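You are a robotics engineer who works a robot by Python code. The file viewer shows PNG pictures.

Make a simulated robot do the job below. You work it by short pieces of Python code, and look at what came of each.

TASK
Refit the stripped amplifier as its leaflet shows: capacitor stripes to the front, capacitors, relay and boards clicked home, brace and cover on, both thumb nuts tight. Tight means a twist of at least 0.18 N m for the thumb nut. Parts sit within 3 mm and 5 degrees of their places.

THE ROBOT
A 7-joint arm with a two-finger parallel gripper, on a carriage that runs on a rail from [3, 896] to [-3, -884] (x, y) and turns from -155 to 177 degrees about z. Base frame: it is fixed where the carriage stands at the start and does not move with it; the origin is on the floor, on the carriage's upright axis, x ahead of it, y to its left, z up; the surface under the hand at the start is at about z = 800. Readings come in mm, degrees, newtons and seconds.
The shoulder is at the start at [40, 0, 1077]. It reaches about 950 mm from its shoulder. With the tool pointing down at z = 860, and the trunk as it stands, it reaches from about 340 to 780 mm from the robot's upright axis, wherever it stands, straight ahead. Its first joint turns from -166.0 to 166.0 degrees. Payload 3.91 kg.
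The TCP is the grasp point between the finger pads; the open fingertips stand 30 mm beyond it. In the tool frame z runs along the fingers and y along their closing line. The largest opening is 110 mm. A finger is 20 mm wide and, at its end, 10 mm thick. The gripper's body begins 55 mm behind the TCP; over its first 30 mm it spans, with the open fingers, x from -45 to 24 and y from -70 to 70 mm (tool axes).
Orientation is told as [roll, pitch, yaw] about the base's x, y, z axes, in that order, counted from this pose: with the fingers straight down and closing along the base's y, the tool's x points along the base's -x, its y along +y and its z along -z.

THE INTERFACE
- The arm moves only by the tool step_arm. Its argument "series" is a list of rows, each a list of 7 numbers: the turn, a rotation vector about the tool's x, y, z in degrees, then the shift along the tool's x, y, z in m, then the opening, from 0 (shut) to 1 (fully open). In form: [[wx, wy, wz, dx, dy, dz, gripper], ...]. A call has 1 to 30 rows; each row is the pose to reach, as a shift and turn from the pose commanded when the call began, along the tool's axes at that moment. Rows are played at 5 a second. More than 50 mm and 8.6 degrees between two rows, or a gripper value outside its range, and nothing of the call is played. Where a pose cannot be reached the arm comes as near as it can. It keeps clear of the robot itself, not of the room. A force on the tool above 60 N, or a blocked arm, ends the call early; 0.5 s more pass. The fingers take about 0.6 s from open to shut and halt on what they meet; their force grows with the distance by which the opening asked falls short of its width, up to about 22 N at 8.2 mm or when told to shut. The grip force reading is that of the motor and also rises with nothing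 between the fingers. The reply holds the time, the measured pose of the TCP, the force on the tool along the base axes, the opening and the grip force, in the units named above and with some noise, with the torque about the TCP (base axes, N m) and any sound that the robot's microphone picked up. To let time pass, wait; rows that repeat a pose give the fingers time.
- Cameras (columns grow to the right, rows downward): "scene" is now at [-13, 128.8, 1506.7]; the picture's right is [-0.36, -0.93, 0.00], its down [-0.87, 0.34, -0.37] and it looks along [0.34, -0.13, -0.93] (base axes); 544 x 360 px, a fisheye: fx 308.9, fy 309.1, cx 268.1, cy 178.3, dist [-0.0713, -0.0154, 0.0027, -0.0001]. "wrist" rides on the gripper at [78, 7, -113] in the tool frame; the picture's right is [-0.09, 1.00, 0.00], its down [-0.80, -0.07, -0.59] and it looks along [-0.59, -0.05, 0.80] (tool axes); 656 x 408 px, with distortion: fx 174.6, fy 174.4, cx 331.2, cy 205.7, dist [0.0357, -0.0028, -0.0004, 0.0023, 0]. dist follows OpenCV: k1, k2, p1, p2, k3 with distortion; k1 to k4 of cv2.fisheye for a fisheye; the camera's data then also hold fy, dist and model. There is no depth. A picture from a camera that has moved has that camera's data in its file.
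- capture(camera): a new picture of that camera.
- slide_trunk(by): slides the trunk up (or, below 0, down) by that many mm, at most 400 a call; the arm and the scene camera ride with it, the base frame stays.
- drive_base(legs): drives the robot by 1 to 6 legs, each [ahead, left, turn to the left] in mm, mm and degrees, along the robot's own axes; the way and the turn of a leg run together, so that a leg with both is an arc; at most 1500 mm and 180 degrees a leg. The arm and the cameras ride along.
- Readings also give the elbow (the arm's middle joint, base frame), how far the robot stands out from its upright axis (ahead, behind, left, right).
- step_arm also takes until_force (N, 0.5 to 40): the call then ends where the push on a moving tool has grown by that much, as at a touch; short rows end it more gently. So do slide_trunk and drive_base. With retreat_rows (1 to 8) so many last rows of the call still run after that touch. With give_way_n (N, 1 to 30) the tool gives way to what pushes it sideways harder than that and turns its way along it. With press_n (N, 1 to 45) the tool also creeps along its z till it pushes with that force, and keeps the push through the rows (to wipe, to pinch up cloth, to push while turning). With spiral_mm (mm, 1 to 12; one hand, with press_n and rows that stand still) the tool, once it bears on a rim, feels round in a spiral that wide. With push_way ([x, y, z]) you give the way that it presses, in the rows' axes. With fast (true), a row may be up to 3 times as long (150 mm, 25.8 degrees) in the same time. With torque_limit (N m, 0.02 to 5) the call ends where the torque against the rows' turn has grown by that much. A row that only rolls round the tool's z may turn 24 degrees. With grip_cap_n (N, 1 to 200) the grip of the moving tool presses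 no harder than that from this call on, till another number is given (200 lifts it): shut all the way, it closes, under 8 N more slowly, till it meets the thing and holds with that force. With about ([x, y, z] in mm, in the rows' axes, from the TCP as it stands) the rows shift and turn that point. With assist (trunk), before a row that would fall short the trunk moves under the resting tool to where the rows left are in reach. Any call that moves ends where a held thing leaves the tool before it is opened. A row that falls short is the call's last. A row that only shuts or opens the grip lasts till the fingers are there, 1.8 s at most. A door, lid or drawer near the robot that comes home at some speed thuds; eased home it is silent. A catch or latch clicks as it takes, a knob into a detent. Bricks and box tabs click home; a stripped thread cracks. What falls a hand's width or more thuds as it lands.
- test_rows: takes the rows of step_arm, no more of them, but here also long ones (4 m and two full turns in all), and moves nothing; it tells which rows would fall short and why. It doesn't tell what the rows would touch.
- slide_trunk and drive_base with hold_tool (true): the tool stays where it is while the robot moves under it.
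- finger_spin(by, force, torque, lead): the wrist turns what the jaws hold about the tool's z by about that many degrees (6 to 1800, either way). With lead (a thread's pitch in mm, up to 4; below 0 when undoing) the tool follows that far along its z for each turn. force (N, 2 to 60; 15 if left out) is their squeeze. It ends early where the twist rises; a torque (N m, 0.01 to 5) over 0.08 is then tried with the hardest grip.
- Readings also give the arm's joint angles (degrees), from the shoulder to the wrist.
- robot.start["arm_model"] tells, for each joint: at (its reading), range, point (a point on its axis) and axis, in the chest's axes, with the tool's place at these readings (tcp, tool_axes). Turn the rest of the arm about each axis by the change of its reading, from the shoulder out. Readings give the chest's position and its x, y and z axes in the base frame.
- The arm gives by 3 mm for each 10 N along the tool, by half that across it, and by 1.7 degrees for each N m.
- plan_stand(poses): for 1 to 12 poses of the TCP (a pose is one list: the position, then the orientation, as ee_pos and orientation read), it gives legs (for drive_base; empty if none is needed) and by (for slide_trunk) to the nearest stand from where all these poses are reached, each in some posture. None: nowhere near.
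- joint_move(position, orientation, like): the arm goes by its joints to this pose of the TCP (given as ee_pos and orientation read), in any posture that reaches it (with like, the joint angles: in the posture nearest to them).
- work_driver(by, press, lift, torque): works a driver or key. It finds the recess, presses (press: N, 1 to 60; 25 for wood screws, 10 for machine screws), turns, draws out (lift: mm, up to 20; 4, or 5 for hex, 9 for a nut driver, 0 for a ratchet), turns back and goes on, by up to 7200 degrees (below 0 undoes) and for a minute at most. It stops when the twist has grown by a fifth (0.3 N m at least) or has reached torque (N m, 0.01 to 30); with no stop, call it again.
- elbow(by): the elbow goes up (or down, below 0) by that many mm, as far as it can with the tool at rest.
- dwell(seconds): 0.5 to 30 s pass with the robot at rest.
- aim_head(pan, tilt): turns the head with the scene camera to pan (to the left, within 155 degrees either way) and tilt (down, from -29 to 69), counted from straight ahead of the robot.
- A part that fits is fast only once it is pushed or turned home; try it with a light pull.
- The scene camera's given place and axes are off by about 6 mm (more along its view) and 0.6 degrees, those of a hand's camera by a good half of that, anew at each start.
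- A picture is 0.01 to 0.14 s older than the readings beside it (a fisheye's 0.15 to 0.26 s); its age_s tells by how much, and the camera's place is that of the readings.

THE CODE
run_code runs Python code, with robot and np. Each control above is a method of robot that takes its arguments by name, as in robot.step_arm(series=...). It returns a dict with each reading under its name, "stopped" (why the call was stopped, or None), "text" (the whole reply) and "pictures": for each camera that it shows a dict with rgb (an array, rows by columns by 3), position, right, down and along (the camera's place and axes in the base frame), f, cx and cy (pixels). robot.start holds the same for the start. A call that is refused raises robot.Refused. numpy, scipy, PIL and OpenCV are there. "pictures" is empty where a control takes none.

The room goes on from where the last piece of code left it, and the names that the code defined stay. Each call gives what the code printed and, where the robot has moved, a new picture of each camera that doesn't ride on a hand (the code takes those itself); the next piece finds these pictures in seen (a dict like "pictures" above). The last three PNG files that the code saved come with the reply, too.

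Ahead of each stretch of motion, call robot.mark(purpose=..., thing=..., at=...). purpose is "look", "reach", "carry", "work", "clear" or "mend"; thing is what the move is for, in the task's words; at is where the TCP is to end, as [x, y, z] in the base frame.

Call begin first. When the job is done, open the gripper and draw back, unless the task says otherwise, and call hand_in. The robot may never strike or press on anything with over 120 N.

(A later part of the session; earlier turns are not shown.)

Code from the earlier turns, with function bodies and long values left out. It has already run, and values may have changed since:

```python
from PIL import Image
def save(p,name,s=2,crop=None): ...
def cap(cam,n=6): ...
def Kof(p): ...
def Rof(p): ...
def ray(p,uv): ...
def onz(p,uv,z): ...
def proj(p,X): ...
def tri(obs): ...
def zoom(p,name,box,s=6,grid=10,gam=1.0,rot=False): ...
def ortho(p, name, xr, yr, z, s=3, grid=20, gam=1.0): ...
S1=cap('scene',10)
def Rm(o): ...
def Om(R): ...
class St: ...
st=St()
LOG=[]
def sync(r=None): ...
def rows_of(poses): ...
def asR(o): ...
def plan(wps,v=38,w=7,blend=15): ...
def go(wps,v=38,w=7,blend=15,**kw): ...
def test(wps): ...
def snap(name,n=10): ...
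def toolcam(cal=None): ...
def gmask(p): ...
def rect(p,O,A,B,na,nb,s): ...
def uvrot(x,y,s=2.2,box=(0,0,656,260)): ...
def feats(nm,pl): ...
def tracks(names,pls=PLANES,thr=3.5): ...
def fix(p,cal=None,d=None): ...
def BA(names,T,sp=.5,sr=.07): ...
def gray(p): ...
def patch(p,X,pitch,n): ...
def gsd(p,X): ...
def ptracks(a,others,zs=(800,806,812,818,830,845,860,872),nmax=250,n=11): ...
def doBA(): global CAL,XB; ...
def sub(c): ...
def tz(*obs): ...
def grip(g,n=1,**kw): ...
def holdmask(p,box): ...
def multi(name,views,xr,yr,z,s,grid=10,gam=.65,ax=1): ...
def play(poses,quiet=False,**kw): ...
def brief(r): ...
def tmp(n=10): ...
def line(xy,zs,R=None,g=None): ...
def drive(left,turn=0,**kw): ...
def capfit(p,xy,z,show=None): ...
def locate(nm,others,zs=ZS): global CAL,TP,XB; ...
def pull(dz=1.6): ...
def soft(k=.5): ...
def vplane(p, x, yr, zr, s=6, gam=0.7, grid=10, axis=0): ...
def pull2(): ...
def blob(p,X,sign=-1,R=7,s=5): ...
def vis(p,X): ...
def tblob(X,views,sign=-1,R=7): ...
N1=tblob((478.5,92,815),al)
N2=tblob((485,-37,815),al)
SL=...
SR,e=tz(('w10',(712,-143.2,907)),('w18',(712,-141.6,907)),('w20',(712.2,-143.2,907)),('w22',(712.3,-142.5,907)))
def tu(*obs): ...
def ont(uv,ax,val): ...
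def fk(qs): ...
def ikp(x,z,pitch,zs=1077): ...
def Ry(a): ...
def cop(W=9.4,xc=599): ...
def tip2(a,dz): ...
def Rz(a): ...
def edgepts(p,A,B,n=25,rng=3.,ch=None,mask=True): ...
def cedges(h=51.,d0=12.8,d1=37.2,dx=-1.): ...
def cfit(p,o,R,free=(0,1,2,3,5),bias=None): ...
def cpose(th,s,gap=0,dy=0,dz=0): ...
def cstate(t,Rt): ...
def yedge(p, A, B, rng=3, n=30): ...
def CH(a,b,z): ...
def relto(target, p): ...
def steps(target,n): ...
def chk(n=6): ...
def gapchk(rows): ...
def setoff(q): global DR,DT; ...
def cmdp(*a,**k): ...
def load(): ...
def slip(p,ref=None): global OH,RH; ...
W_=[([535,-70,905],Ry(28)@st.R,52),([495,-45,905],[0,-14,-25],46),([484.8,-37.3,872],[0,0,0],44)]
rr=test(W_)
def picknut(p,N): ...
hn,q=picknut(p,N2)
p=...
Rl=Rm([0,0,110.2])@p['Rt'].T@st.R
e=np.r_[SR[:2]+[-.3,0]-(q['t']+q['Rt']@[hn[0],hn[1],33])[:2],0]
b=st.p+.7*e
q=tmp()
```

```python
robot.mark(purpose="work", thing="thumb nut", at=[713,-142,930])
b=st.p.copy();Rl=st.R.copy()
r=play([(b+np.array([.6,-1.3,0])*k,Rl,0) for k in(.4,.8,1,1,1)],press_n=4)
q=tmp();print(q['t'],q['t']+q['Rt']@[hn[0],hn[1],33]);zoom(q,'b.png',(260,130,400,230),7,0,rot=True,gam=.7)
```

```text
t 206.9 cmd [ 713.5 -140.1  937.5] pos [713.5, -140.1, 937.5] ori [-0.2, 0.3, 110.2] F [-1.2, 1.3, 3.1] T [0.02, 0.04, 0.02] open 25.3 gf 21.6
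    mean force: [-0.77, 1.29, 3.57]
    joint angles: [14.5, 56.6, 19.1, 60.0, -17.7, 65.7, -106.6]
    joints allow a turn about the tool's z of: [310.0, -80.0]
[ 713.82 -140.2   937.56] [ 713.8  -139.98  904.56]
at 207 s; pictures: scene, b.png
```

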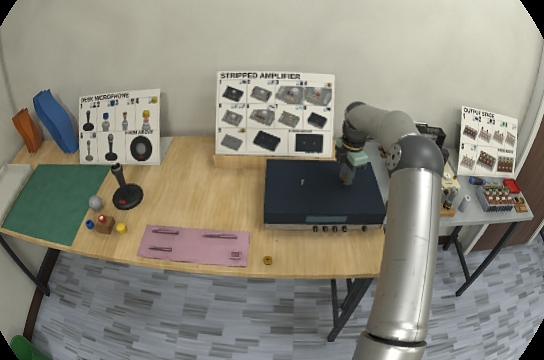

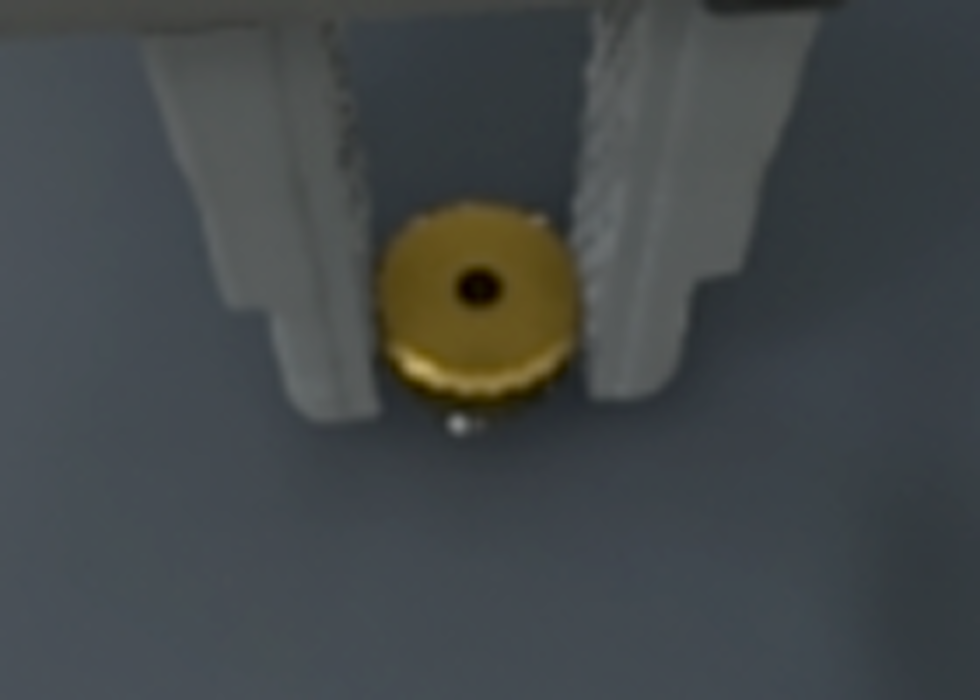

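```python
b=st.p.copy();Rl=st.R.copy()
r=play([(b+np.array([-.8,-2.0,0])*k,Rl,0) for k in(.3,.6,.85,1,1,1)],press_n=3)
q=tmp();print(q['t'],q['t']+q['Rt']@[hn[0],hn[1],33]);zoom(q,'b.png',(260,130,400,230),7,0,rot=True,gam=.7)
```

```text
t 208.5 cmd [ 712.5 -142.9  931.1] pos [712.5, -142.9, 931.1] ori [-0.1, 0.4, 110.3] F [-0.8, 0.9, -0.1] T [-0.01, 0.01, -0.01] open 25.3 gf 21.7
    mean force: [0.04, 0.52, -0.21]
    joint angles: [14.7, 56.9, 19.0, 60.4, -17.8, 65.0, -106.6]
    joints allow a turn about the tool's z of: [310.0, -80.0]
[ 713.03 -143.05  930.78] [ 712.96 -142.89  897.78]
at 209 s; pictures: scene, b.png
```

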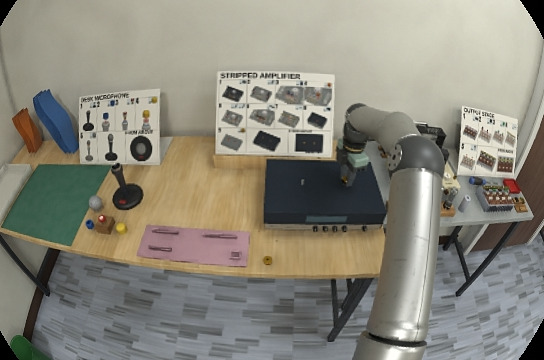

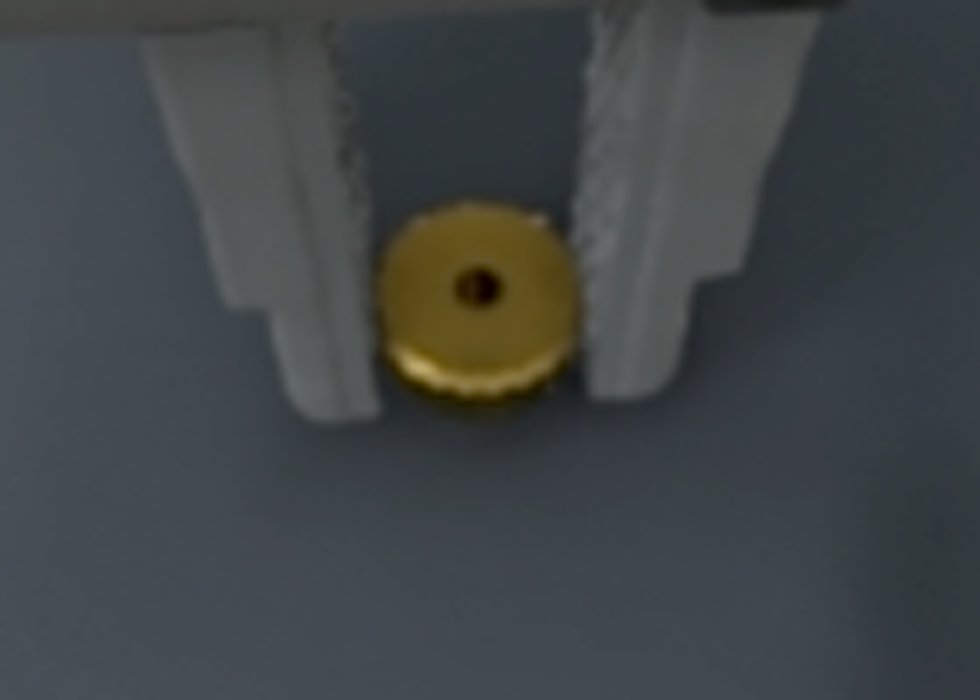

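```python
def twist(angles,g=0,**kw):
    r=robot.step_arm(series=[[0,0,float(a),0,0,0,g] for a in angles],**kw);st.r=r;sync(r);st.g=g*110;brief(r);return r
r=twist([0,0,8,22,40,58,76,90],press_n=4,torque_limit=.15)
if not r['stopped']: r=twist([12,30,50,70,90,110,130,150,168,180],press_n=4,torque_limit=.15)
q=tmp();print(q['t']);zoom(q,'b.png',(260,130,400,230),7,0,rot=True,gam=.7)
```

```text
t 210.6 cmd [ 712.  -142.   925.7] pos [712.0, -142.0, 925.7] ori [-0.1, -0.1, 20.0] F [-0.2, 2.4, 2.0] T [-0.01, 0.03, 0.03] open 25.3 gf 22.2
    joint angles: [6.0, 56.1, 0.8, 60.3, -0.8, 63.5, -25.2]
    joints allow a turn about the tool's z of: [220.0, -170.0]
t 213.0 cmd [ 712.4 -142.2  925.1] pos [712.4, -142.2, 925.1] ori [0.0, 0.1, -159.8] F [-1.8, 3.1, 1.7] T [0.04, 0.03, 0.02] open 25.2 gf 22.6
    joint angles: [-10.3, 60.3, -33.9, 60.4, 31.8, 67.5, 138.4]
    joints allow a turn about the tool's z of: [40.0, -350.0]
[ 713.29 -142.32  925.39]
at 213 s; pictures: scene, b.png
```

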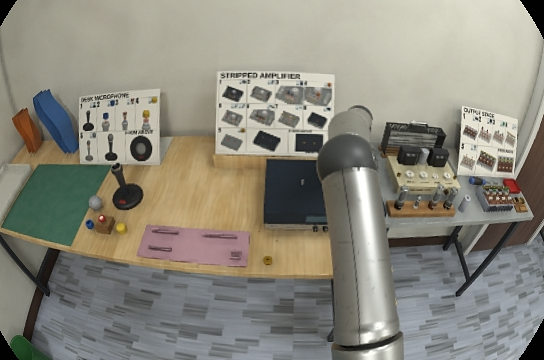

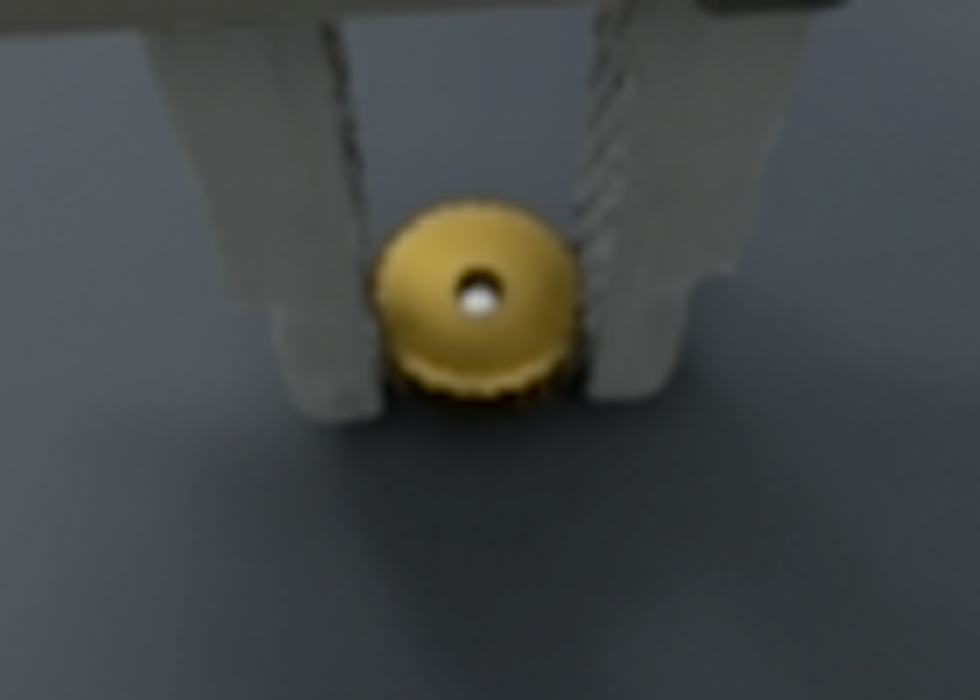

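```python
r=robot.finger_spin(by=1260,force=15,torque=.26,lead=.8);st.r=r;sync(r);st.g=r['opening'];brief(r);print(r['stopped'])
q=tmp();print(q['t']);zoom(q,'b.png',(260,130,400,230),7,0,rot=True,gam=.7)
```

```text
t 267.8 cmd [ 712.8 -142.   922.3] pos [712.8, -142.0, 922.3] ori [-0.7, -0.1, 19.2] F [-1.2, 0.1, 0.1] T [0.01, 0.04, 0.01] open 39.9 gf 0.1
    mean force: [0.28, 0.14, 0.03]
    joint angles: [8.1, 56.3, 5.5, 60.8, -5.7, 63.0, -21.7]
    fingers rolled: 1180.0
    strokes: 10
    stopped: the twist at the wrist rose to the torque asked for
the twist at the wrist rose to the torque asked for
[ 712.84 -142.05  922.39]
at 268 s; pictures: scene, b.png
```

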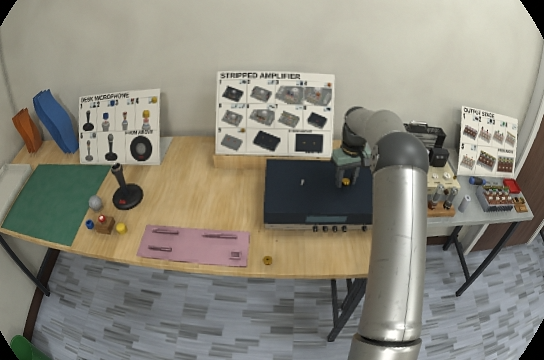

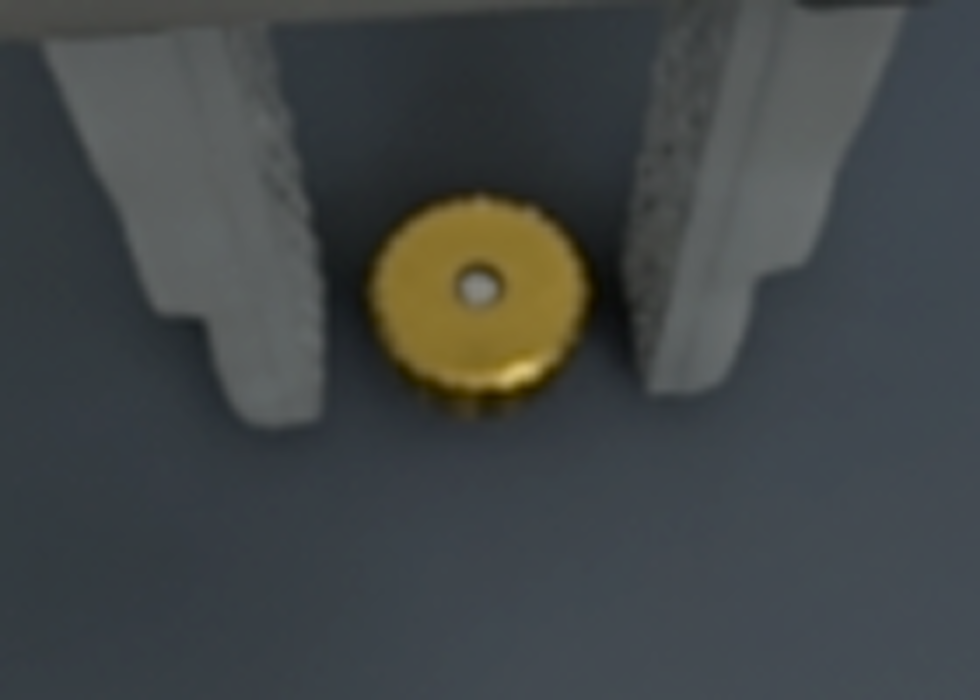

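```python
robot.mark(purpose="reach", thing="second thumb nut", at=[478.8,91.8,834])
go([([*st.p[:2],955],None,None),([685,-115,968],[0,0,20],44),([500,70,955],None,None),([478.8,91.8,915],None,None),([478.8,91.8,872],None,None)],v=38,blend=25)
p=snap('w38');print(p['t'],blob(p,N1))
hn,q=picknut(p,N1);zoom(q,'b.png',(260,130,400,230),7,0,rot=True,gam=.8)
if 23<st.r['opening']<28:
    robot.mark(purpose="carry", thing="second thumb nut", at=[712,-6,938])
    soft(.6);Rn=Rm([0,0,110]);t=np.r_[SL[:2],0]-np.r_[(Rn@hn)[:2],0]
    go([([*st.p[:2],915],[0,0,28],None),([540,66,965],[0,0,50],None),([700,-1,968],[0,0,106],None),([*t[:2],947],Rn,None)],v=34,w=8,blend=25)
    p=snap('w39');zoom(p,'a.png',(0,0,656,260),2.2,0,rot=True,gam=.7);print(p['t'],p['t']+p['Rt']@[hn[0],hn[1],33],SL)
    multi('c.png',[p,p],(690,735),(-39,16),[890,p['t'][2]-hn[2]],8,5,.6)
```

```text
t 271.0 cmd [478.8  91.8 872. ] pos [479.3, 91.8, 873.2] ori [-0.1, 0.3, 20.1] F [-0.3, 1.6, 0.3] T [0.01, 0.01, -0.01] open 43.3 gf 0.0
    joint angles: [-15.8, 35.6, 6.5, 113.0, -7.5, 32.1, 7.3]
    joints allow a turn about the tool's z of: [220.0, -230.0]
[479.72  91.86 873.16] [478.5   92.41 816.7 ]
left [ 0.65 -1.08  0.24]
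t 273.2 cmd [478.5  91.5 833.3] pos [478.3, 91.6, 834.7] ori [-0.2, 0.4, 20.1] F [-0.2, -0.2, 0.0] T [0.0, -0.01, 0.01] open 25.9 gf 21.7
    mean force: [-0.16, -0.06, -0.02]
    joint angles: [-16.5, 40.3, 5.6, 113.0, -8.2, 27.4, 7.9]
    joints allow a turn about the tool's z of: [220.0, -230.0]
in hand [-1.08  0.04 17.06] [478.2   91.27 833.77]
t 276.7 cmd [712.3  -7.1 947. ] pos [711.5, -9.9, 945.6] ori [0.0, -0.3, 110.2] F [-0.6, 0.0, -1.2] T [0.02, 0.0, 0.01] open 25.9 gf 22.0
    joint angles: [7.2, 57.1, 26.8, 60.2, -23.8, 67.6, -92.5]
    joints allow a turn about the tool's z of: [290.0, -90.0]
[712.24  -9.83 945.28] [711.81  -8.65 912.29] [711.85  -6.06 905.49]
at 277 s; pictures: scene, b.png, a.png, c.png
```

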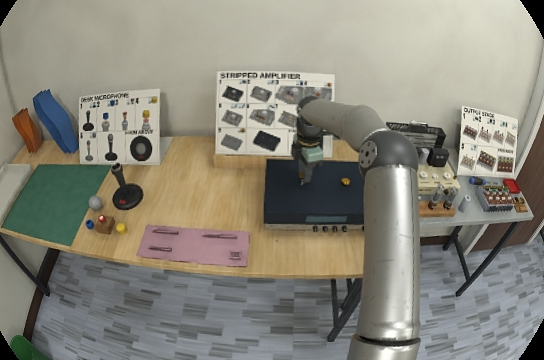

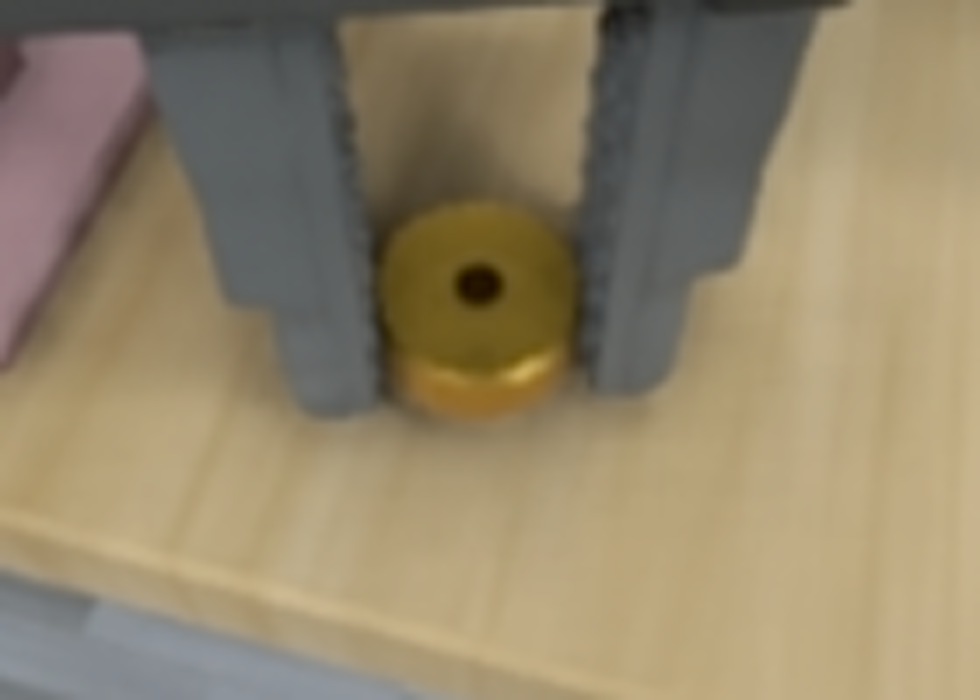

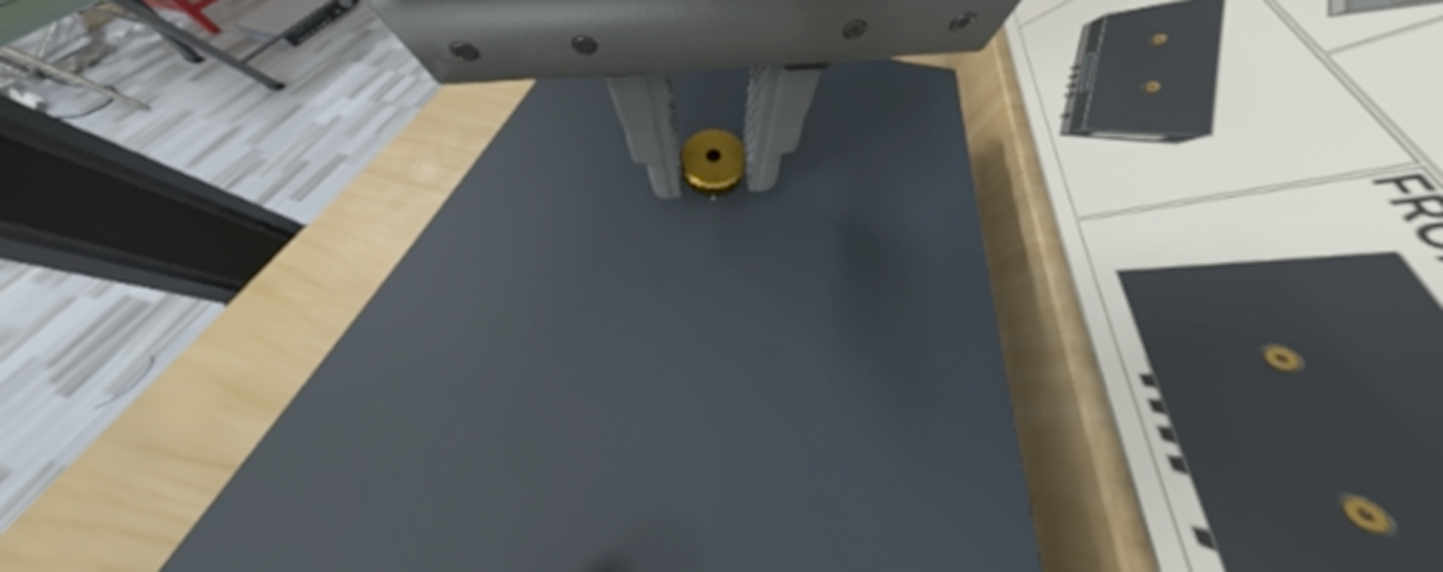

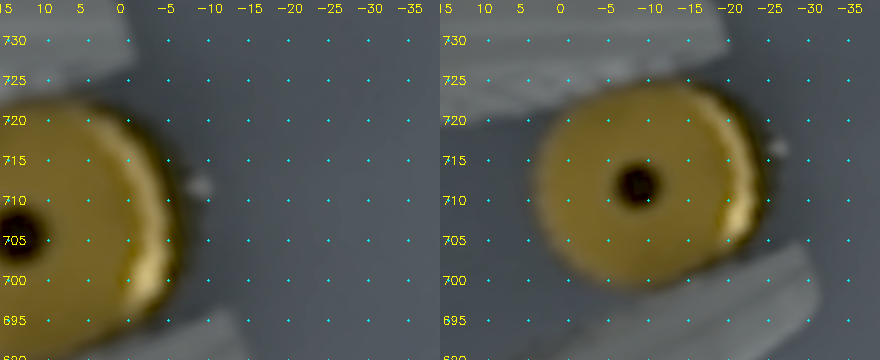

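```python
robot.mark(purpose="work", thing="second thumb nut", at=[712,-7,926])
b=st.p+[-.2,1.8,0];Rl=st.R.copy()
play([(b+[0,0,-2],Rl,0),(b+[0,0,-4.5],Rl,0)],quiet=True)
q=tmp(3);e=np.r_[SL[:2]+[-.2,0]-(q['t']+q['Rt']@[hn[0],hn[1],33])[:2],0];print(e,q['t'],Om(q['Rt']))
b=st.p+.45*e
r=play([(b+[0,0,-d],Rl,0) for d in(1,3,5,7,9,11,13,15,17,19)],until_force=4)
q=tmp();print(q['t'],q['t']+q['Rt']@[hn[0],hn[1],33]);zoom(q,'b.png',(260,130,400,230),7,0,rot=True,gam=.7)
```

```text
[ 0.65 -0.35  0.  ] [711.37  -6.9  941.37] [ -0.18  -0.3  110.14]
t 279.6 cmd [712.3  -5.4 930.8] pos [711.6, -6.3, 930.8] ori [-0.3, -0.3, 110.1] F [-0.4, -0.2, 0.3] T [-0.03, -0.02, -0.02] open 25.9 gf 21.8
    joint angles: [6.8, 58.1, 26.5, 60.7, -24.1, 66.0, -92.0]
    joints allow a turn about the tool's z of: [300.0, -90.0]
    stopped in row 8: the force on the tool changed by as much as was asked; the commanded pose now lies on the row's line, as far along as the tool got
[712.3   -5.7  930.85] [711.96  -4.51 897.85]
at 280 s; pictures: scene, b.png
```

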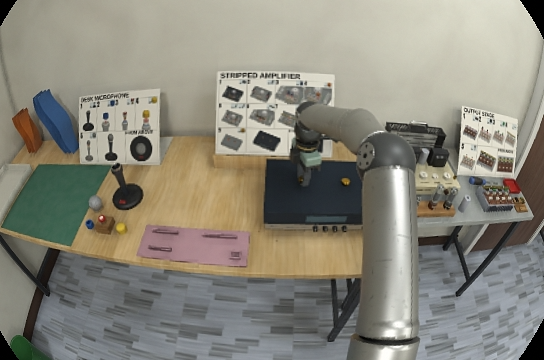

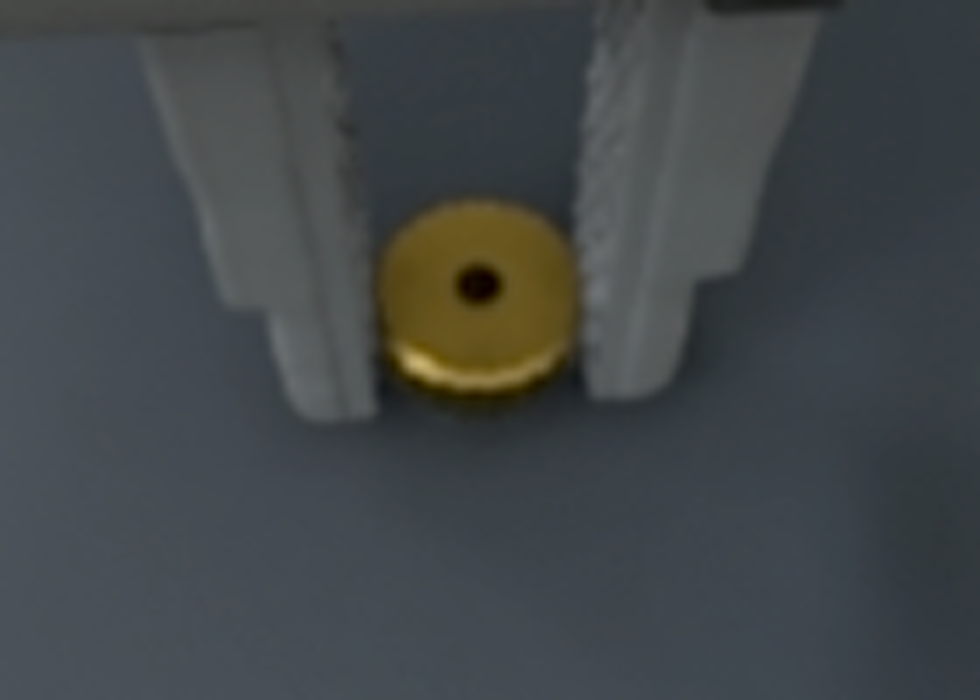

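```python
d=st.R.T@np.array([-.2,-1.3,0])/1000;ab=[float(hn[0]),float(hn[1]),0.]
rows=[[0,0,float(a),*map(float,d*k),0] for a,k in[(0,.5),(0,1),(4,1),(14,1),(30,1),(48,1),(66,1),(80,1),(90,1)]]
r=robot.step_arm(series=rows,press_n=4,torque_limit=.15,about=ab);st.r=r;sync(r);brief(r)
if not r['stopped'] and r['ee_pos'][2]<927.8: r=twist([12,30,50,70,90,110,130,150,168,180],press_n=4,torque_limit=.15,about=ab)
q=tmp();print(q['t'],q['t']+q['Rt']@[hn[0],hn[1],33]);zoom(q,'b.png',(260,130,400,230),7,0,rot=True,gam=.7)
```

```text
t 281.8 cmd [711.4  -5.2 927.9] pos [711.4, -5.2, 927.9] ori [0.0, -0.8, 20.0] F [3.9, 0.8, 3.3] T [0.0, -0.15, 0.03] open 25.8 gf 21.7
    joint angles: [-2.2, 55.6, 7.6, 61.7, -7.1, 62.4, -10.3]
    joints allow a turn about the tool's z of: [210.0, -180.0]
[712.08  -6.3  927.19] [713.51  -5.78 894.2 ]
at 282 s; pictures: scene, b.png
```

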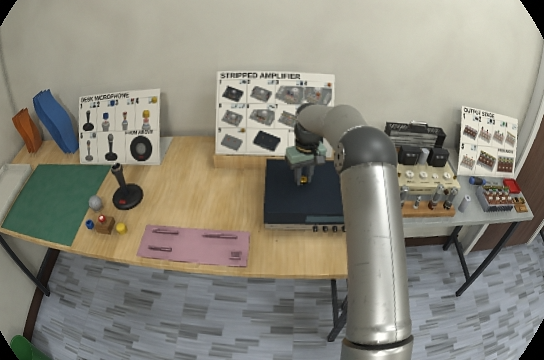

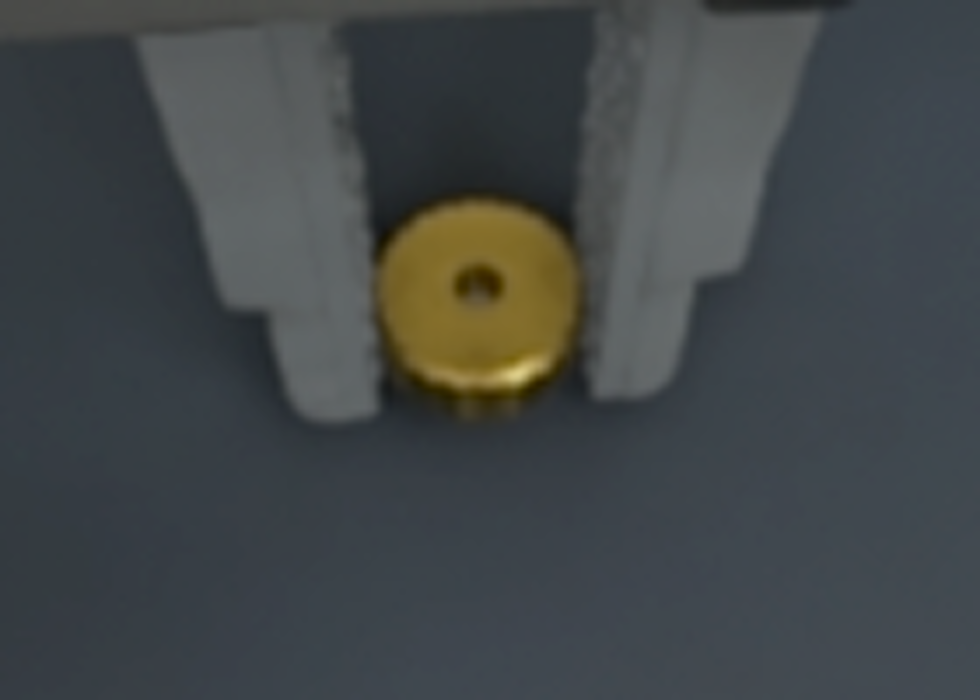

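```python
d=st.R.T@np.array([.6,.1,0])/1000
rows=[[0,0,float(a),*map(float,d),0] for a in[2,12,30,50,70,90,110,130,150,168,180]]
r=robot.step_arm(series=rows,press_n=5,torque_limit=.15,about=ab);st.r=r;sync(r);brief(r)
q=tmp();print(q['t'],q['t']+q['Rt']@[hn[0],hn[1],33]);zoom(q,'b.png',(260,130,400,230),7,0,rot=True,gam=.7)
```

```text
t 284.4 cmd [712.5  -7.5 925. ] pos [712.5, -7.5, 925.0] ori [-0.1, 0.2, -159.9] F [-1.0, -1.5, 4.6] T [0.0, 0.03, 0.0] open 25.8 gf 21.5
    joint angles: [-19.8, 59.1, -29.0, 60.6, 27.1, 66.2, 152.2]
    joints allow a turn about the tool's z of: [30.0, -360.0]
[712.63  -6.55 925.69] [711.74  -6.89 892.69]
at 284 s; pictures: scene, b.png
```

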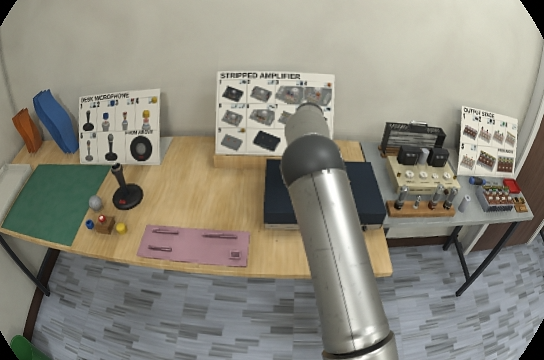

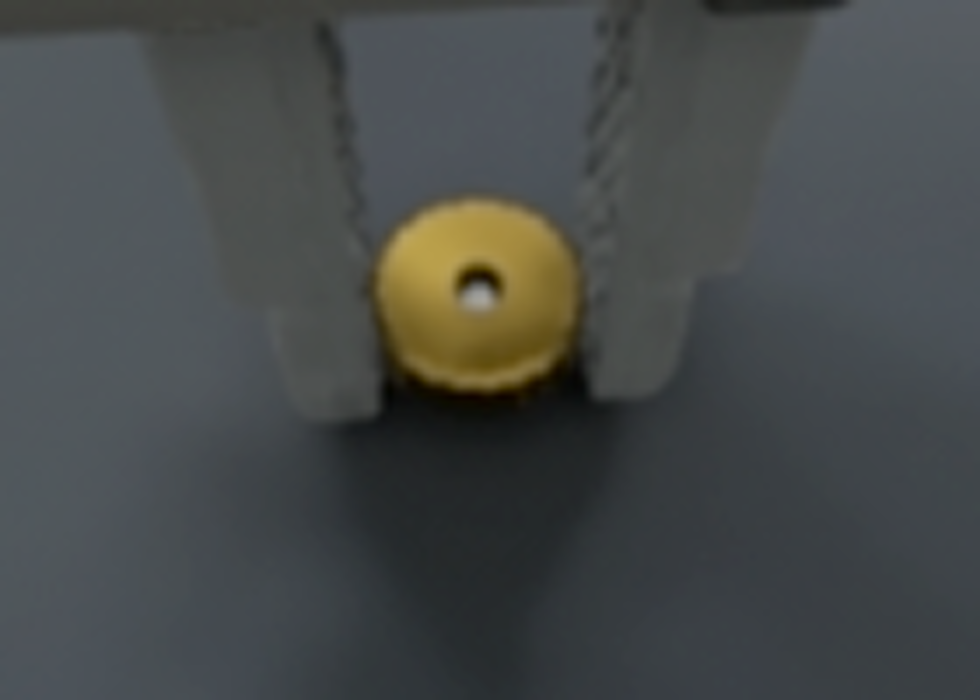

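```python
r=robot.finger_spin(by=1440,force=15,torque=.26,lead=.8);st.r=r;sync(r);st.g=r['opening'];brief(r);print(r['stopped'])
q=tmp();print(q['t']);zoom(q,'b.png',(260,130,400,230),7,0,rot=True,gam=.7)
```

```text
t 338.9 cmd [712.3  -6.  923.2] pos [712.3, -6.0, 923.2] ori [0.0, 0.5, 29.2] F [0.6, 0.0, -0.3] T [-0.01, -0.06, 0.0] open 41.2 gf 0.2
    mean force: [0.25, 0.24, 0.09]
    joint angles: [-2.3, 56.7, 7.7, 60.0, -7.3, 64.2, -19.4]
    fingers rolled: 1186.0
    strokes: 10
    stopped: the twist at the wrist rose to the torque asked for
the twist at the wrist rose to the torque asked for
[712.23  -6.3  923.64]
at 339 s; pictures: scene, b.png
```

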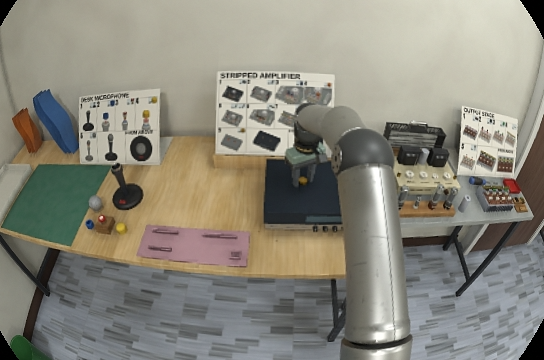

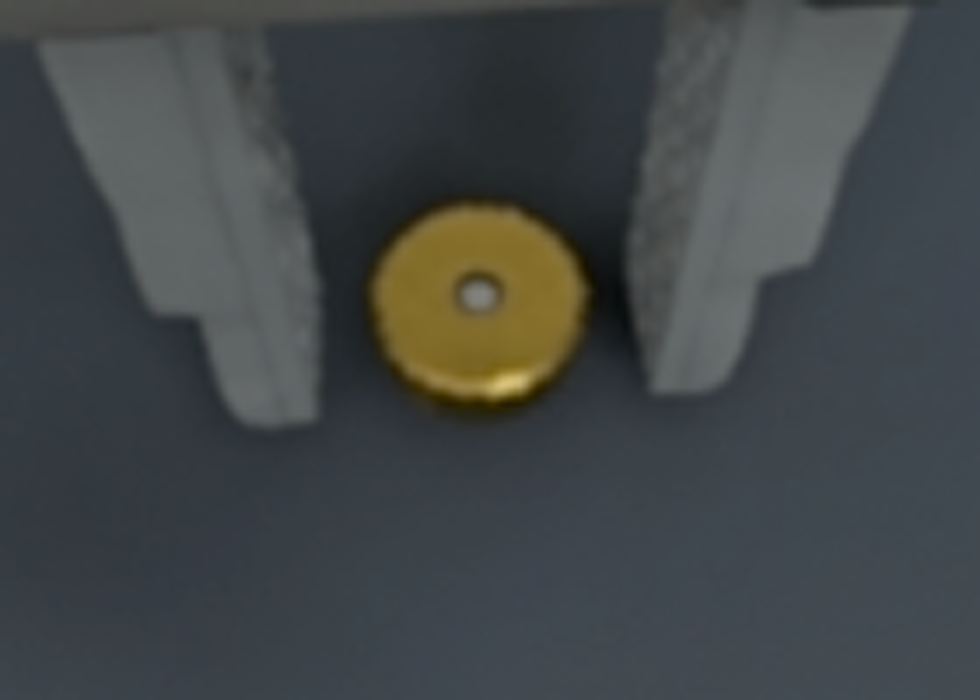

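```python
robot.mark(purpose="clear", thing="amplifier", at=[600,-60,1070])
go([([*st.p[:2],970],None,60),([600,-60,1070],[0,0,0],110)],v=34,blend=25)
p=tmp();zoom(p,'a.png',(0,0,656,260),2.2,0,rot=True,gam=.7)
ortho(p,'b.png',(560,860),(-290,140),889.7,3,20,.6)
print('cover edges vs place, y:',yedge(p,CH(-110,183.7,889.7),CH(-30,183.7,889.7)),yedge(p,CH(-110,-183.7,889.7),CH(-30,-183.7,889.7)))
s=cap('scene',8)
Image.fromarray(np.vstack([ortho(x,None,(430,1000),(-900,1000),800,.72,0,.8) for x in(S1,s)])).save('c.png')
print([(l['t'],[x for x in l['text'].split('\n') if 'heard' in x]) for l in LOG if 'heard' in l['text']])
```

```text
t 341.1 cmd [ 600.  -60. 1070.] pos [599.9, -62.5, 1071.6] ori [0.1, 0.2, -0.1] F [0.0, 0.2, -0.7] T [0.03, 0.03, 0.03] open 110.1 gf 0.2
    joint angles: [0.0, 28.9, 2.1, 85.8, -1.1, 65.5, 2.5]
    joints allow a turn about the tool's z of: [210.0, -210.0]
cover edges vs place, y: [0.49 0.18] [ 0.38 -2.01]
[(52.6, ['heard: snap']), (68.0, ['heard: snap']), (79.4, ['heard: snap']), (95.2, ['heard: snap']), (109.6, ['heard: snap']), (122.8, ['heard: snap'])]
at 341 s; pictures: scene, a.png, b.png, c.png
```

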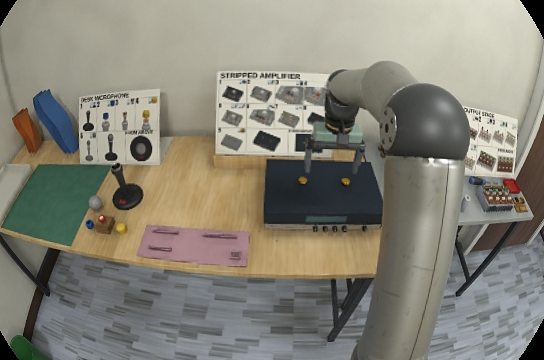

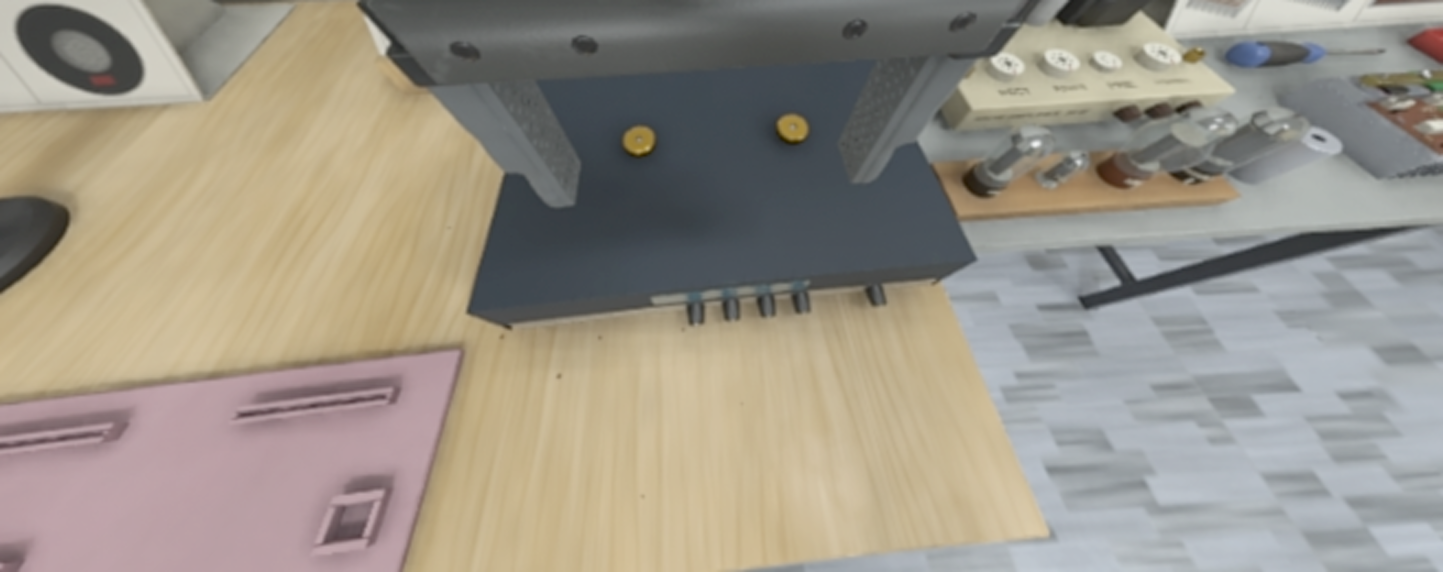

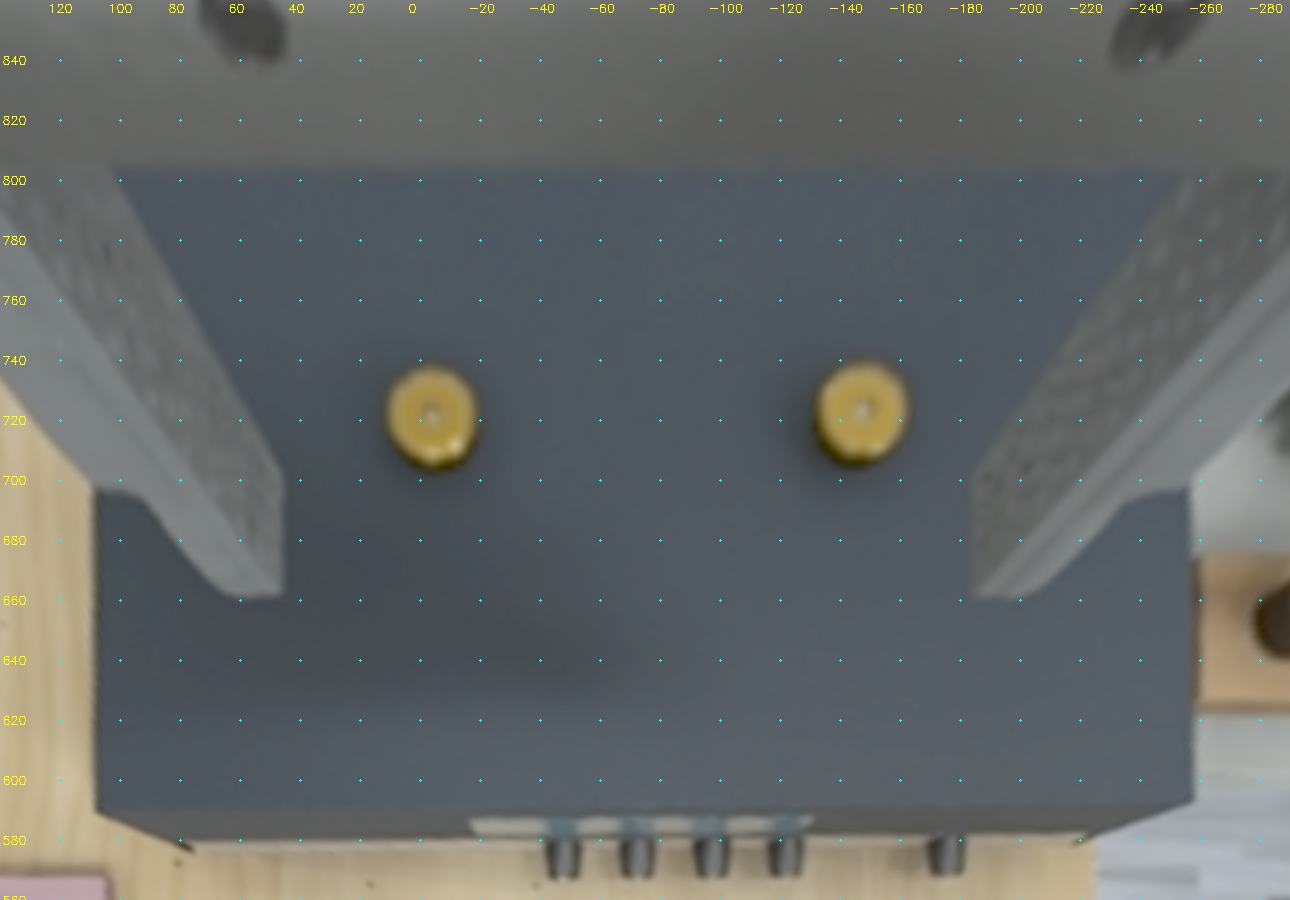

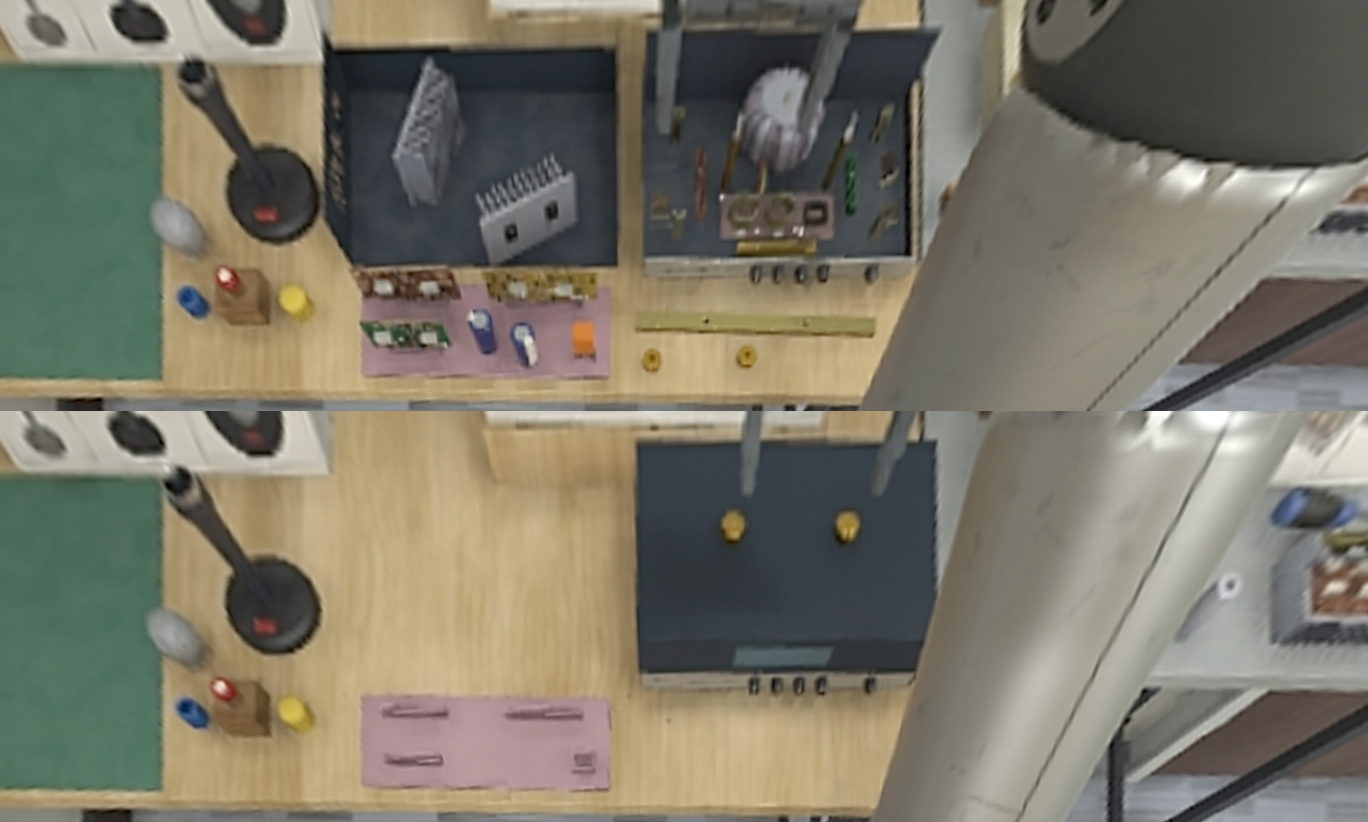

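Request:
hand_in()

```text
Handed in.
```

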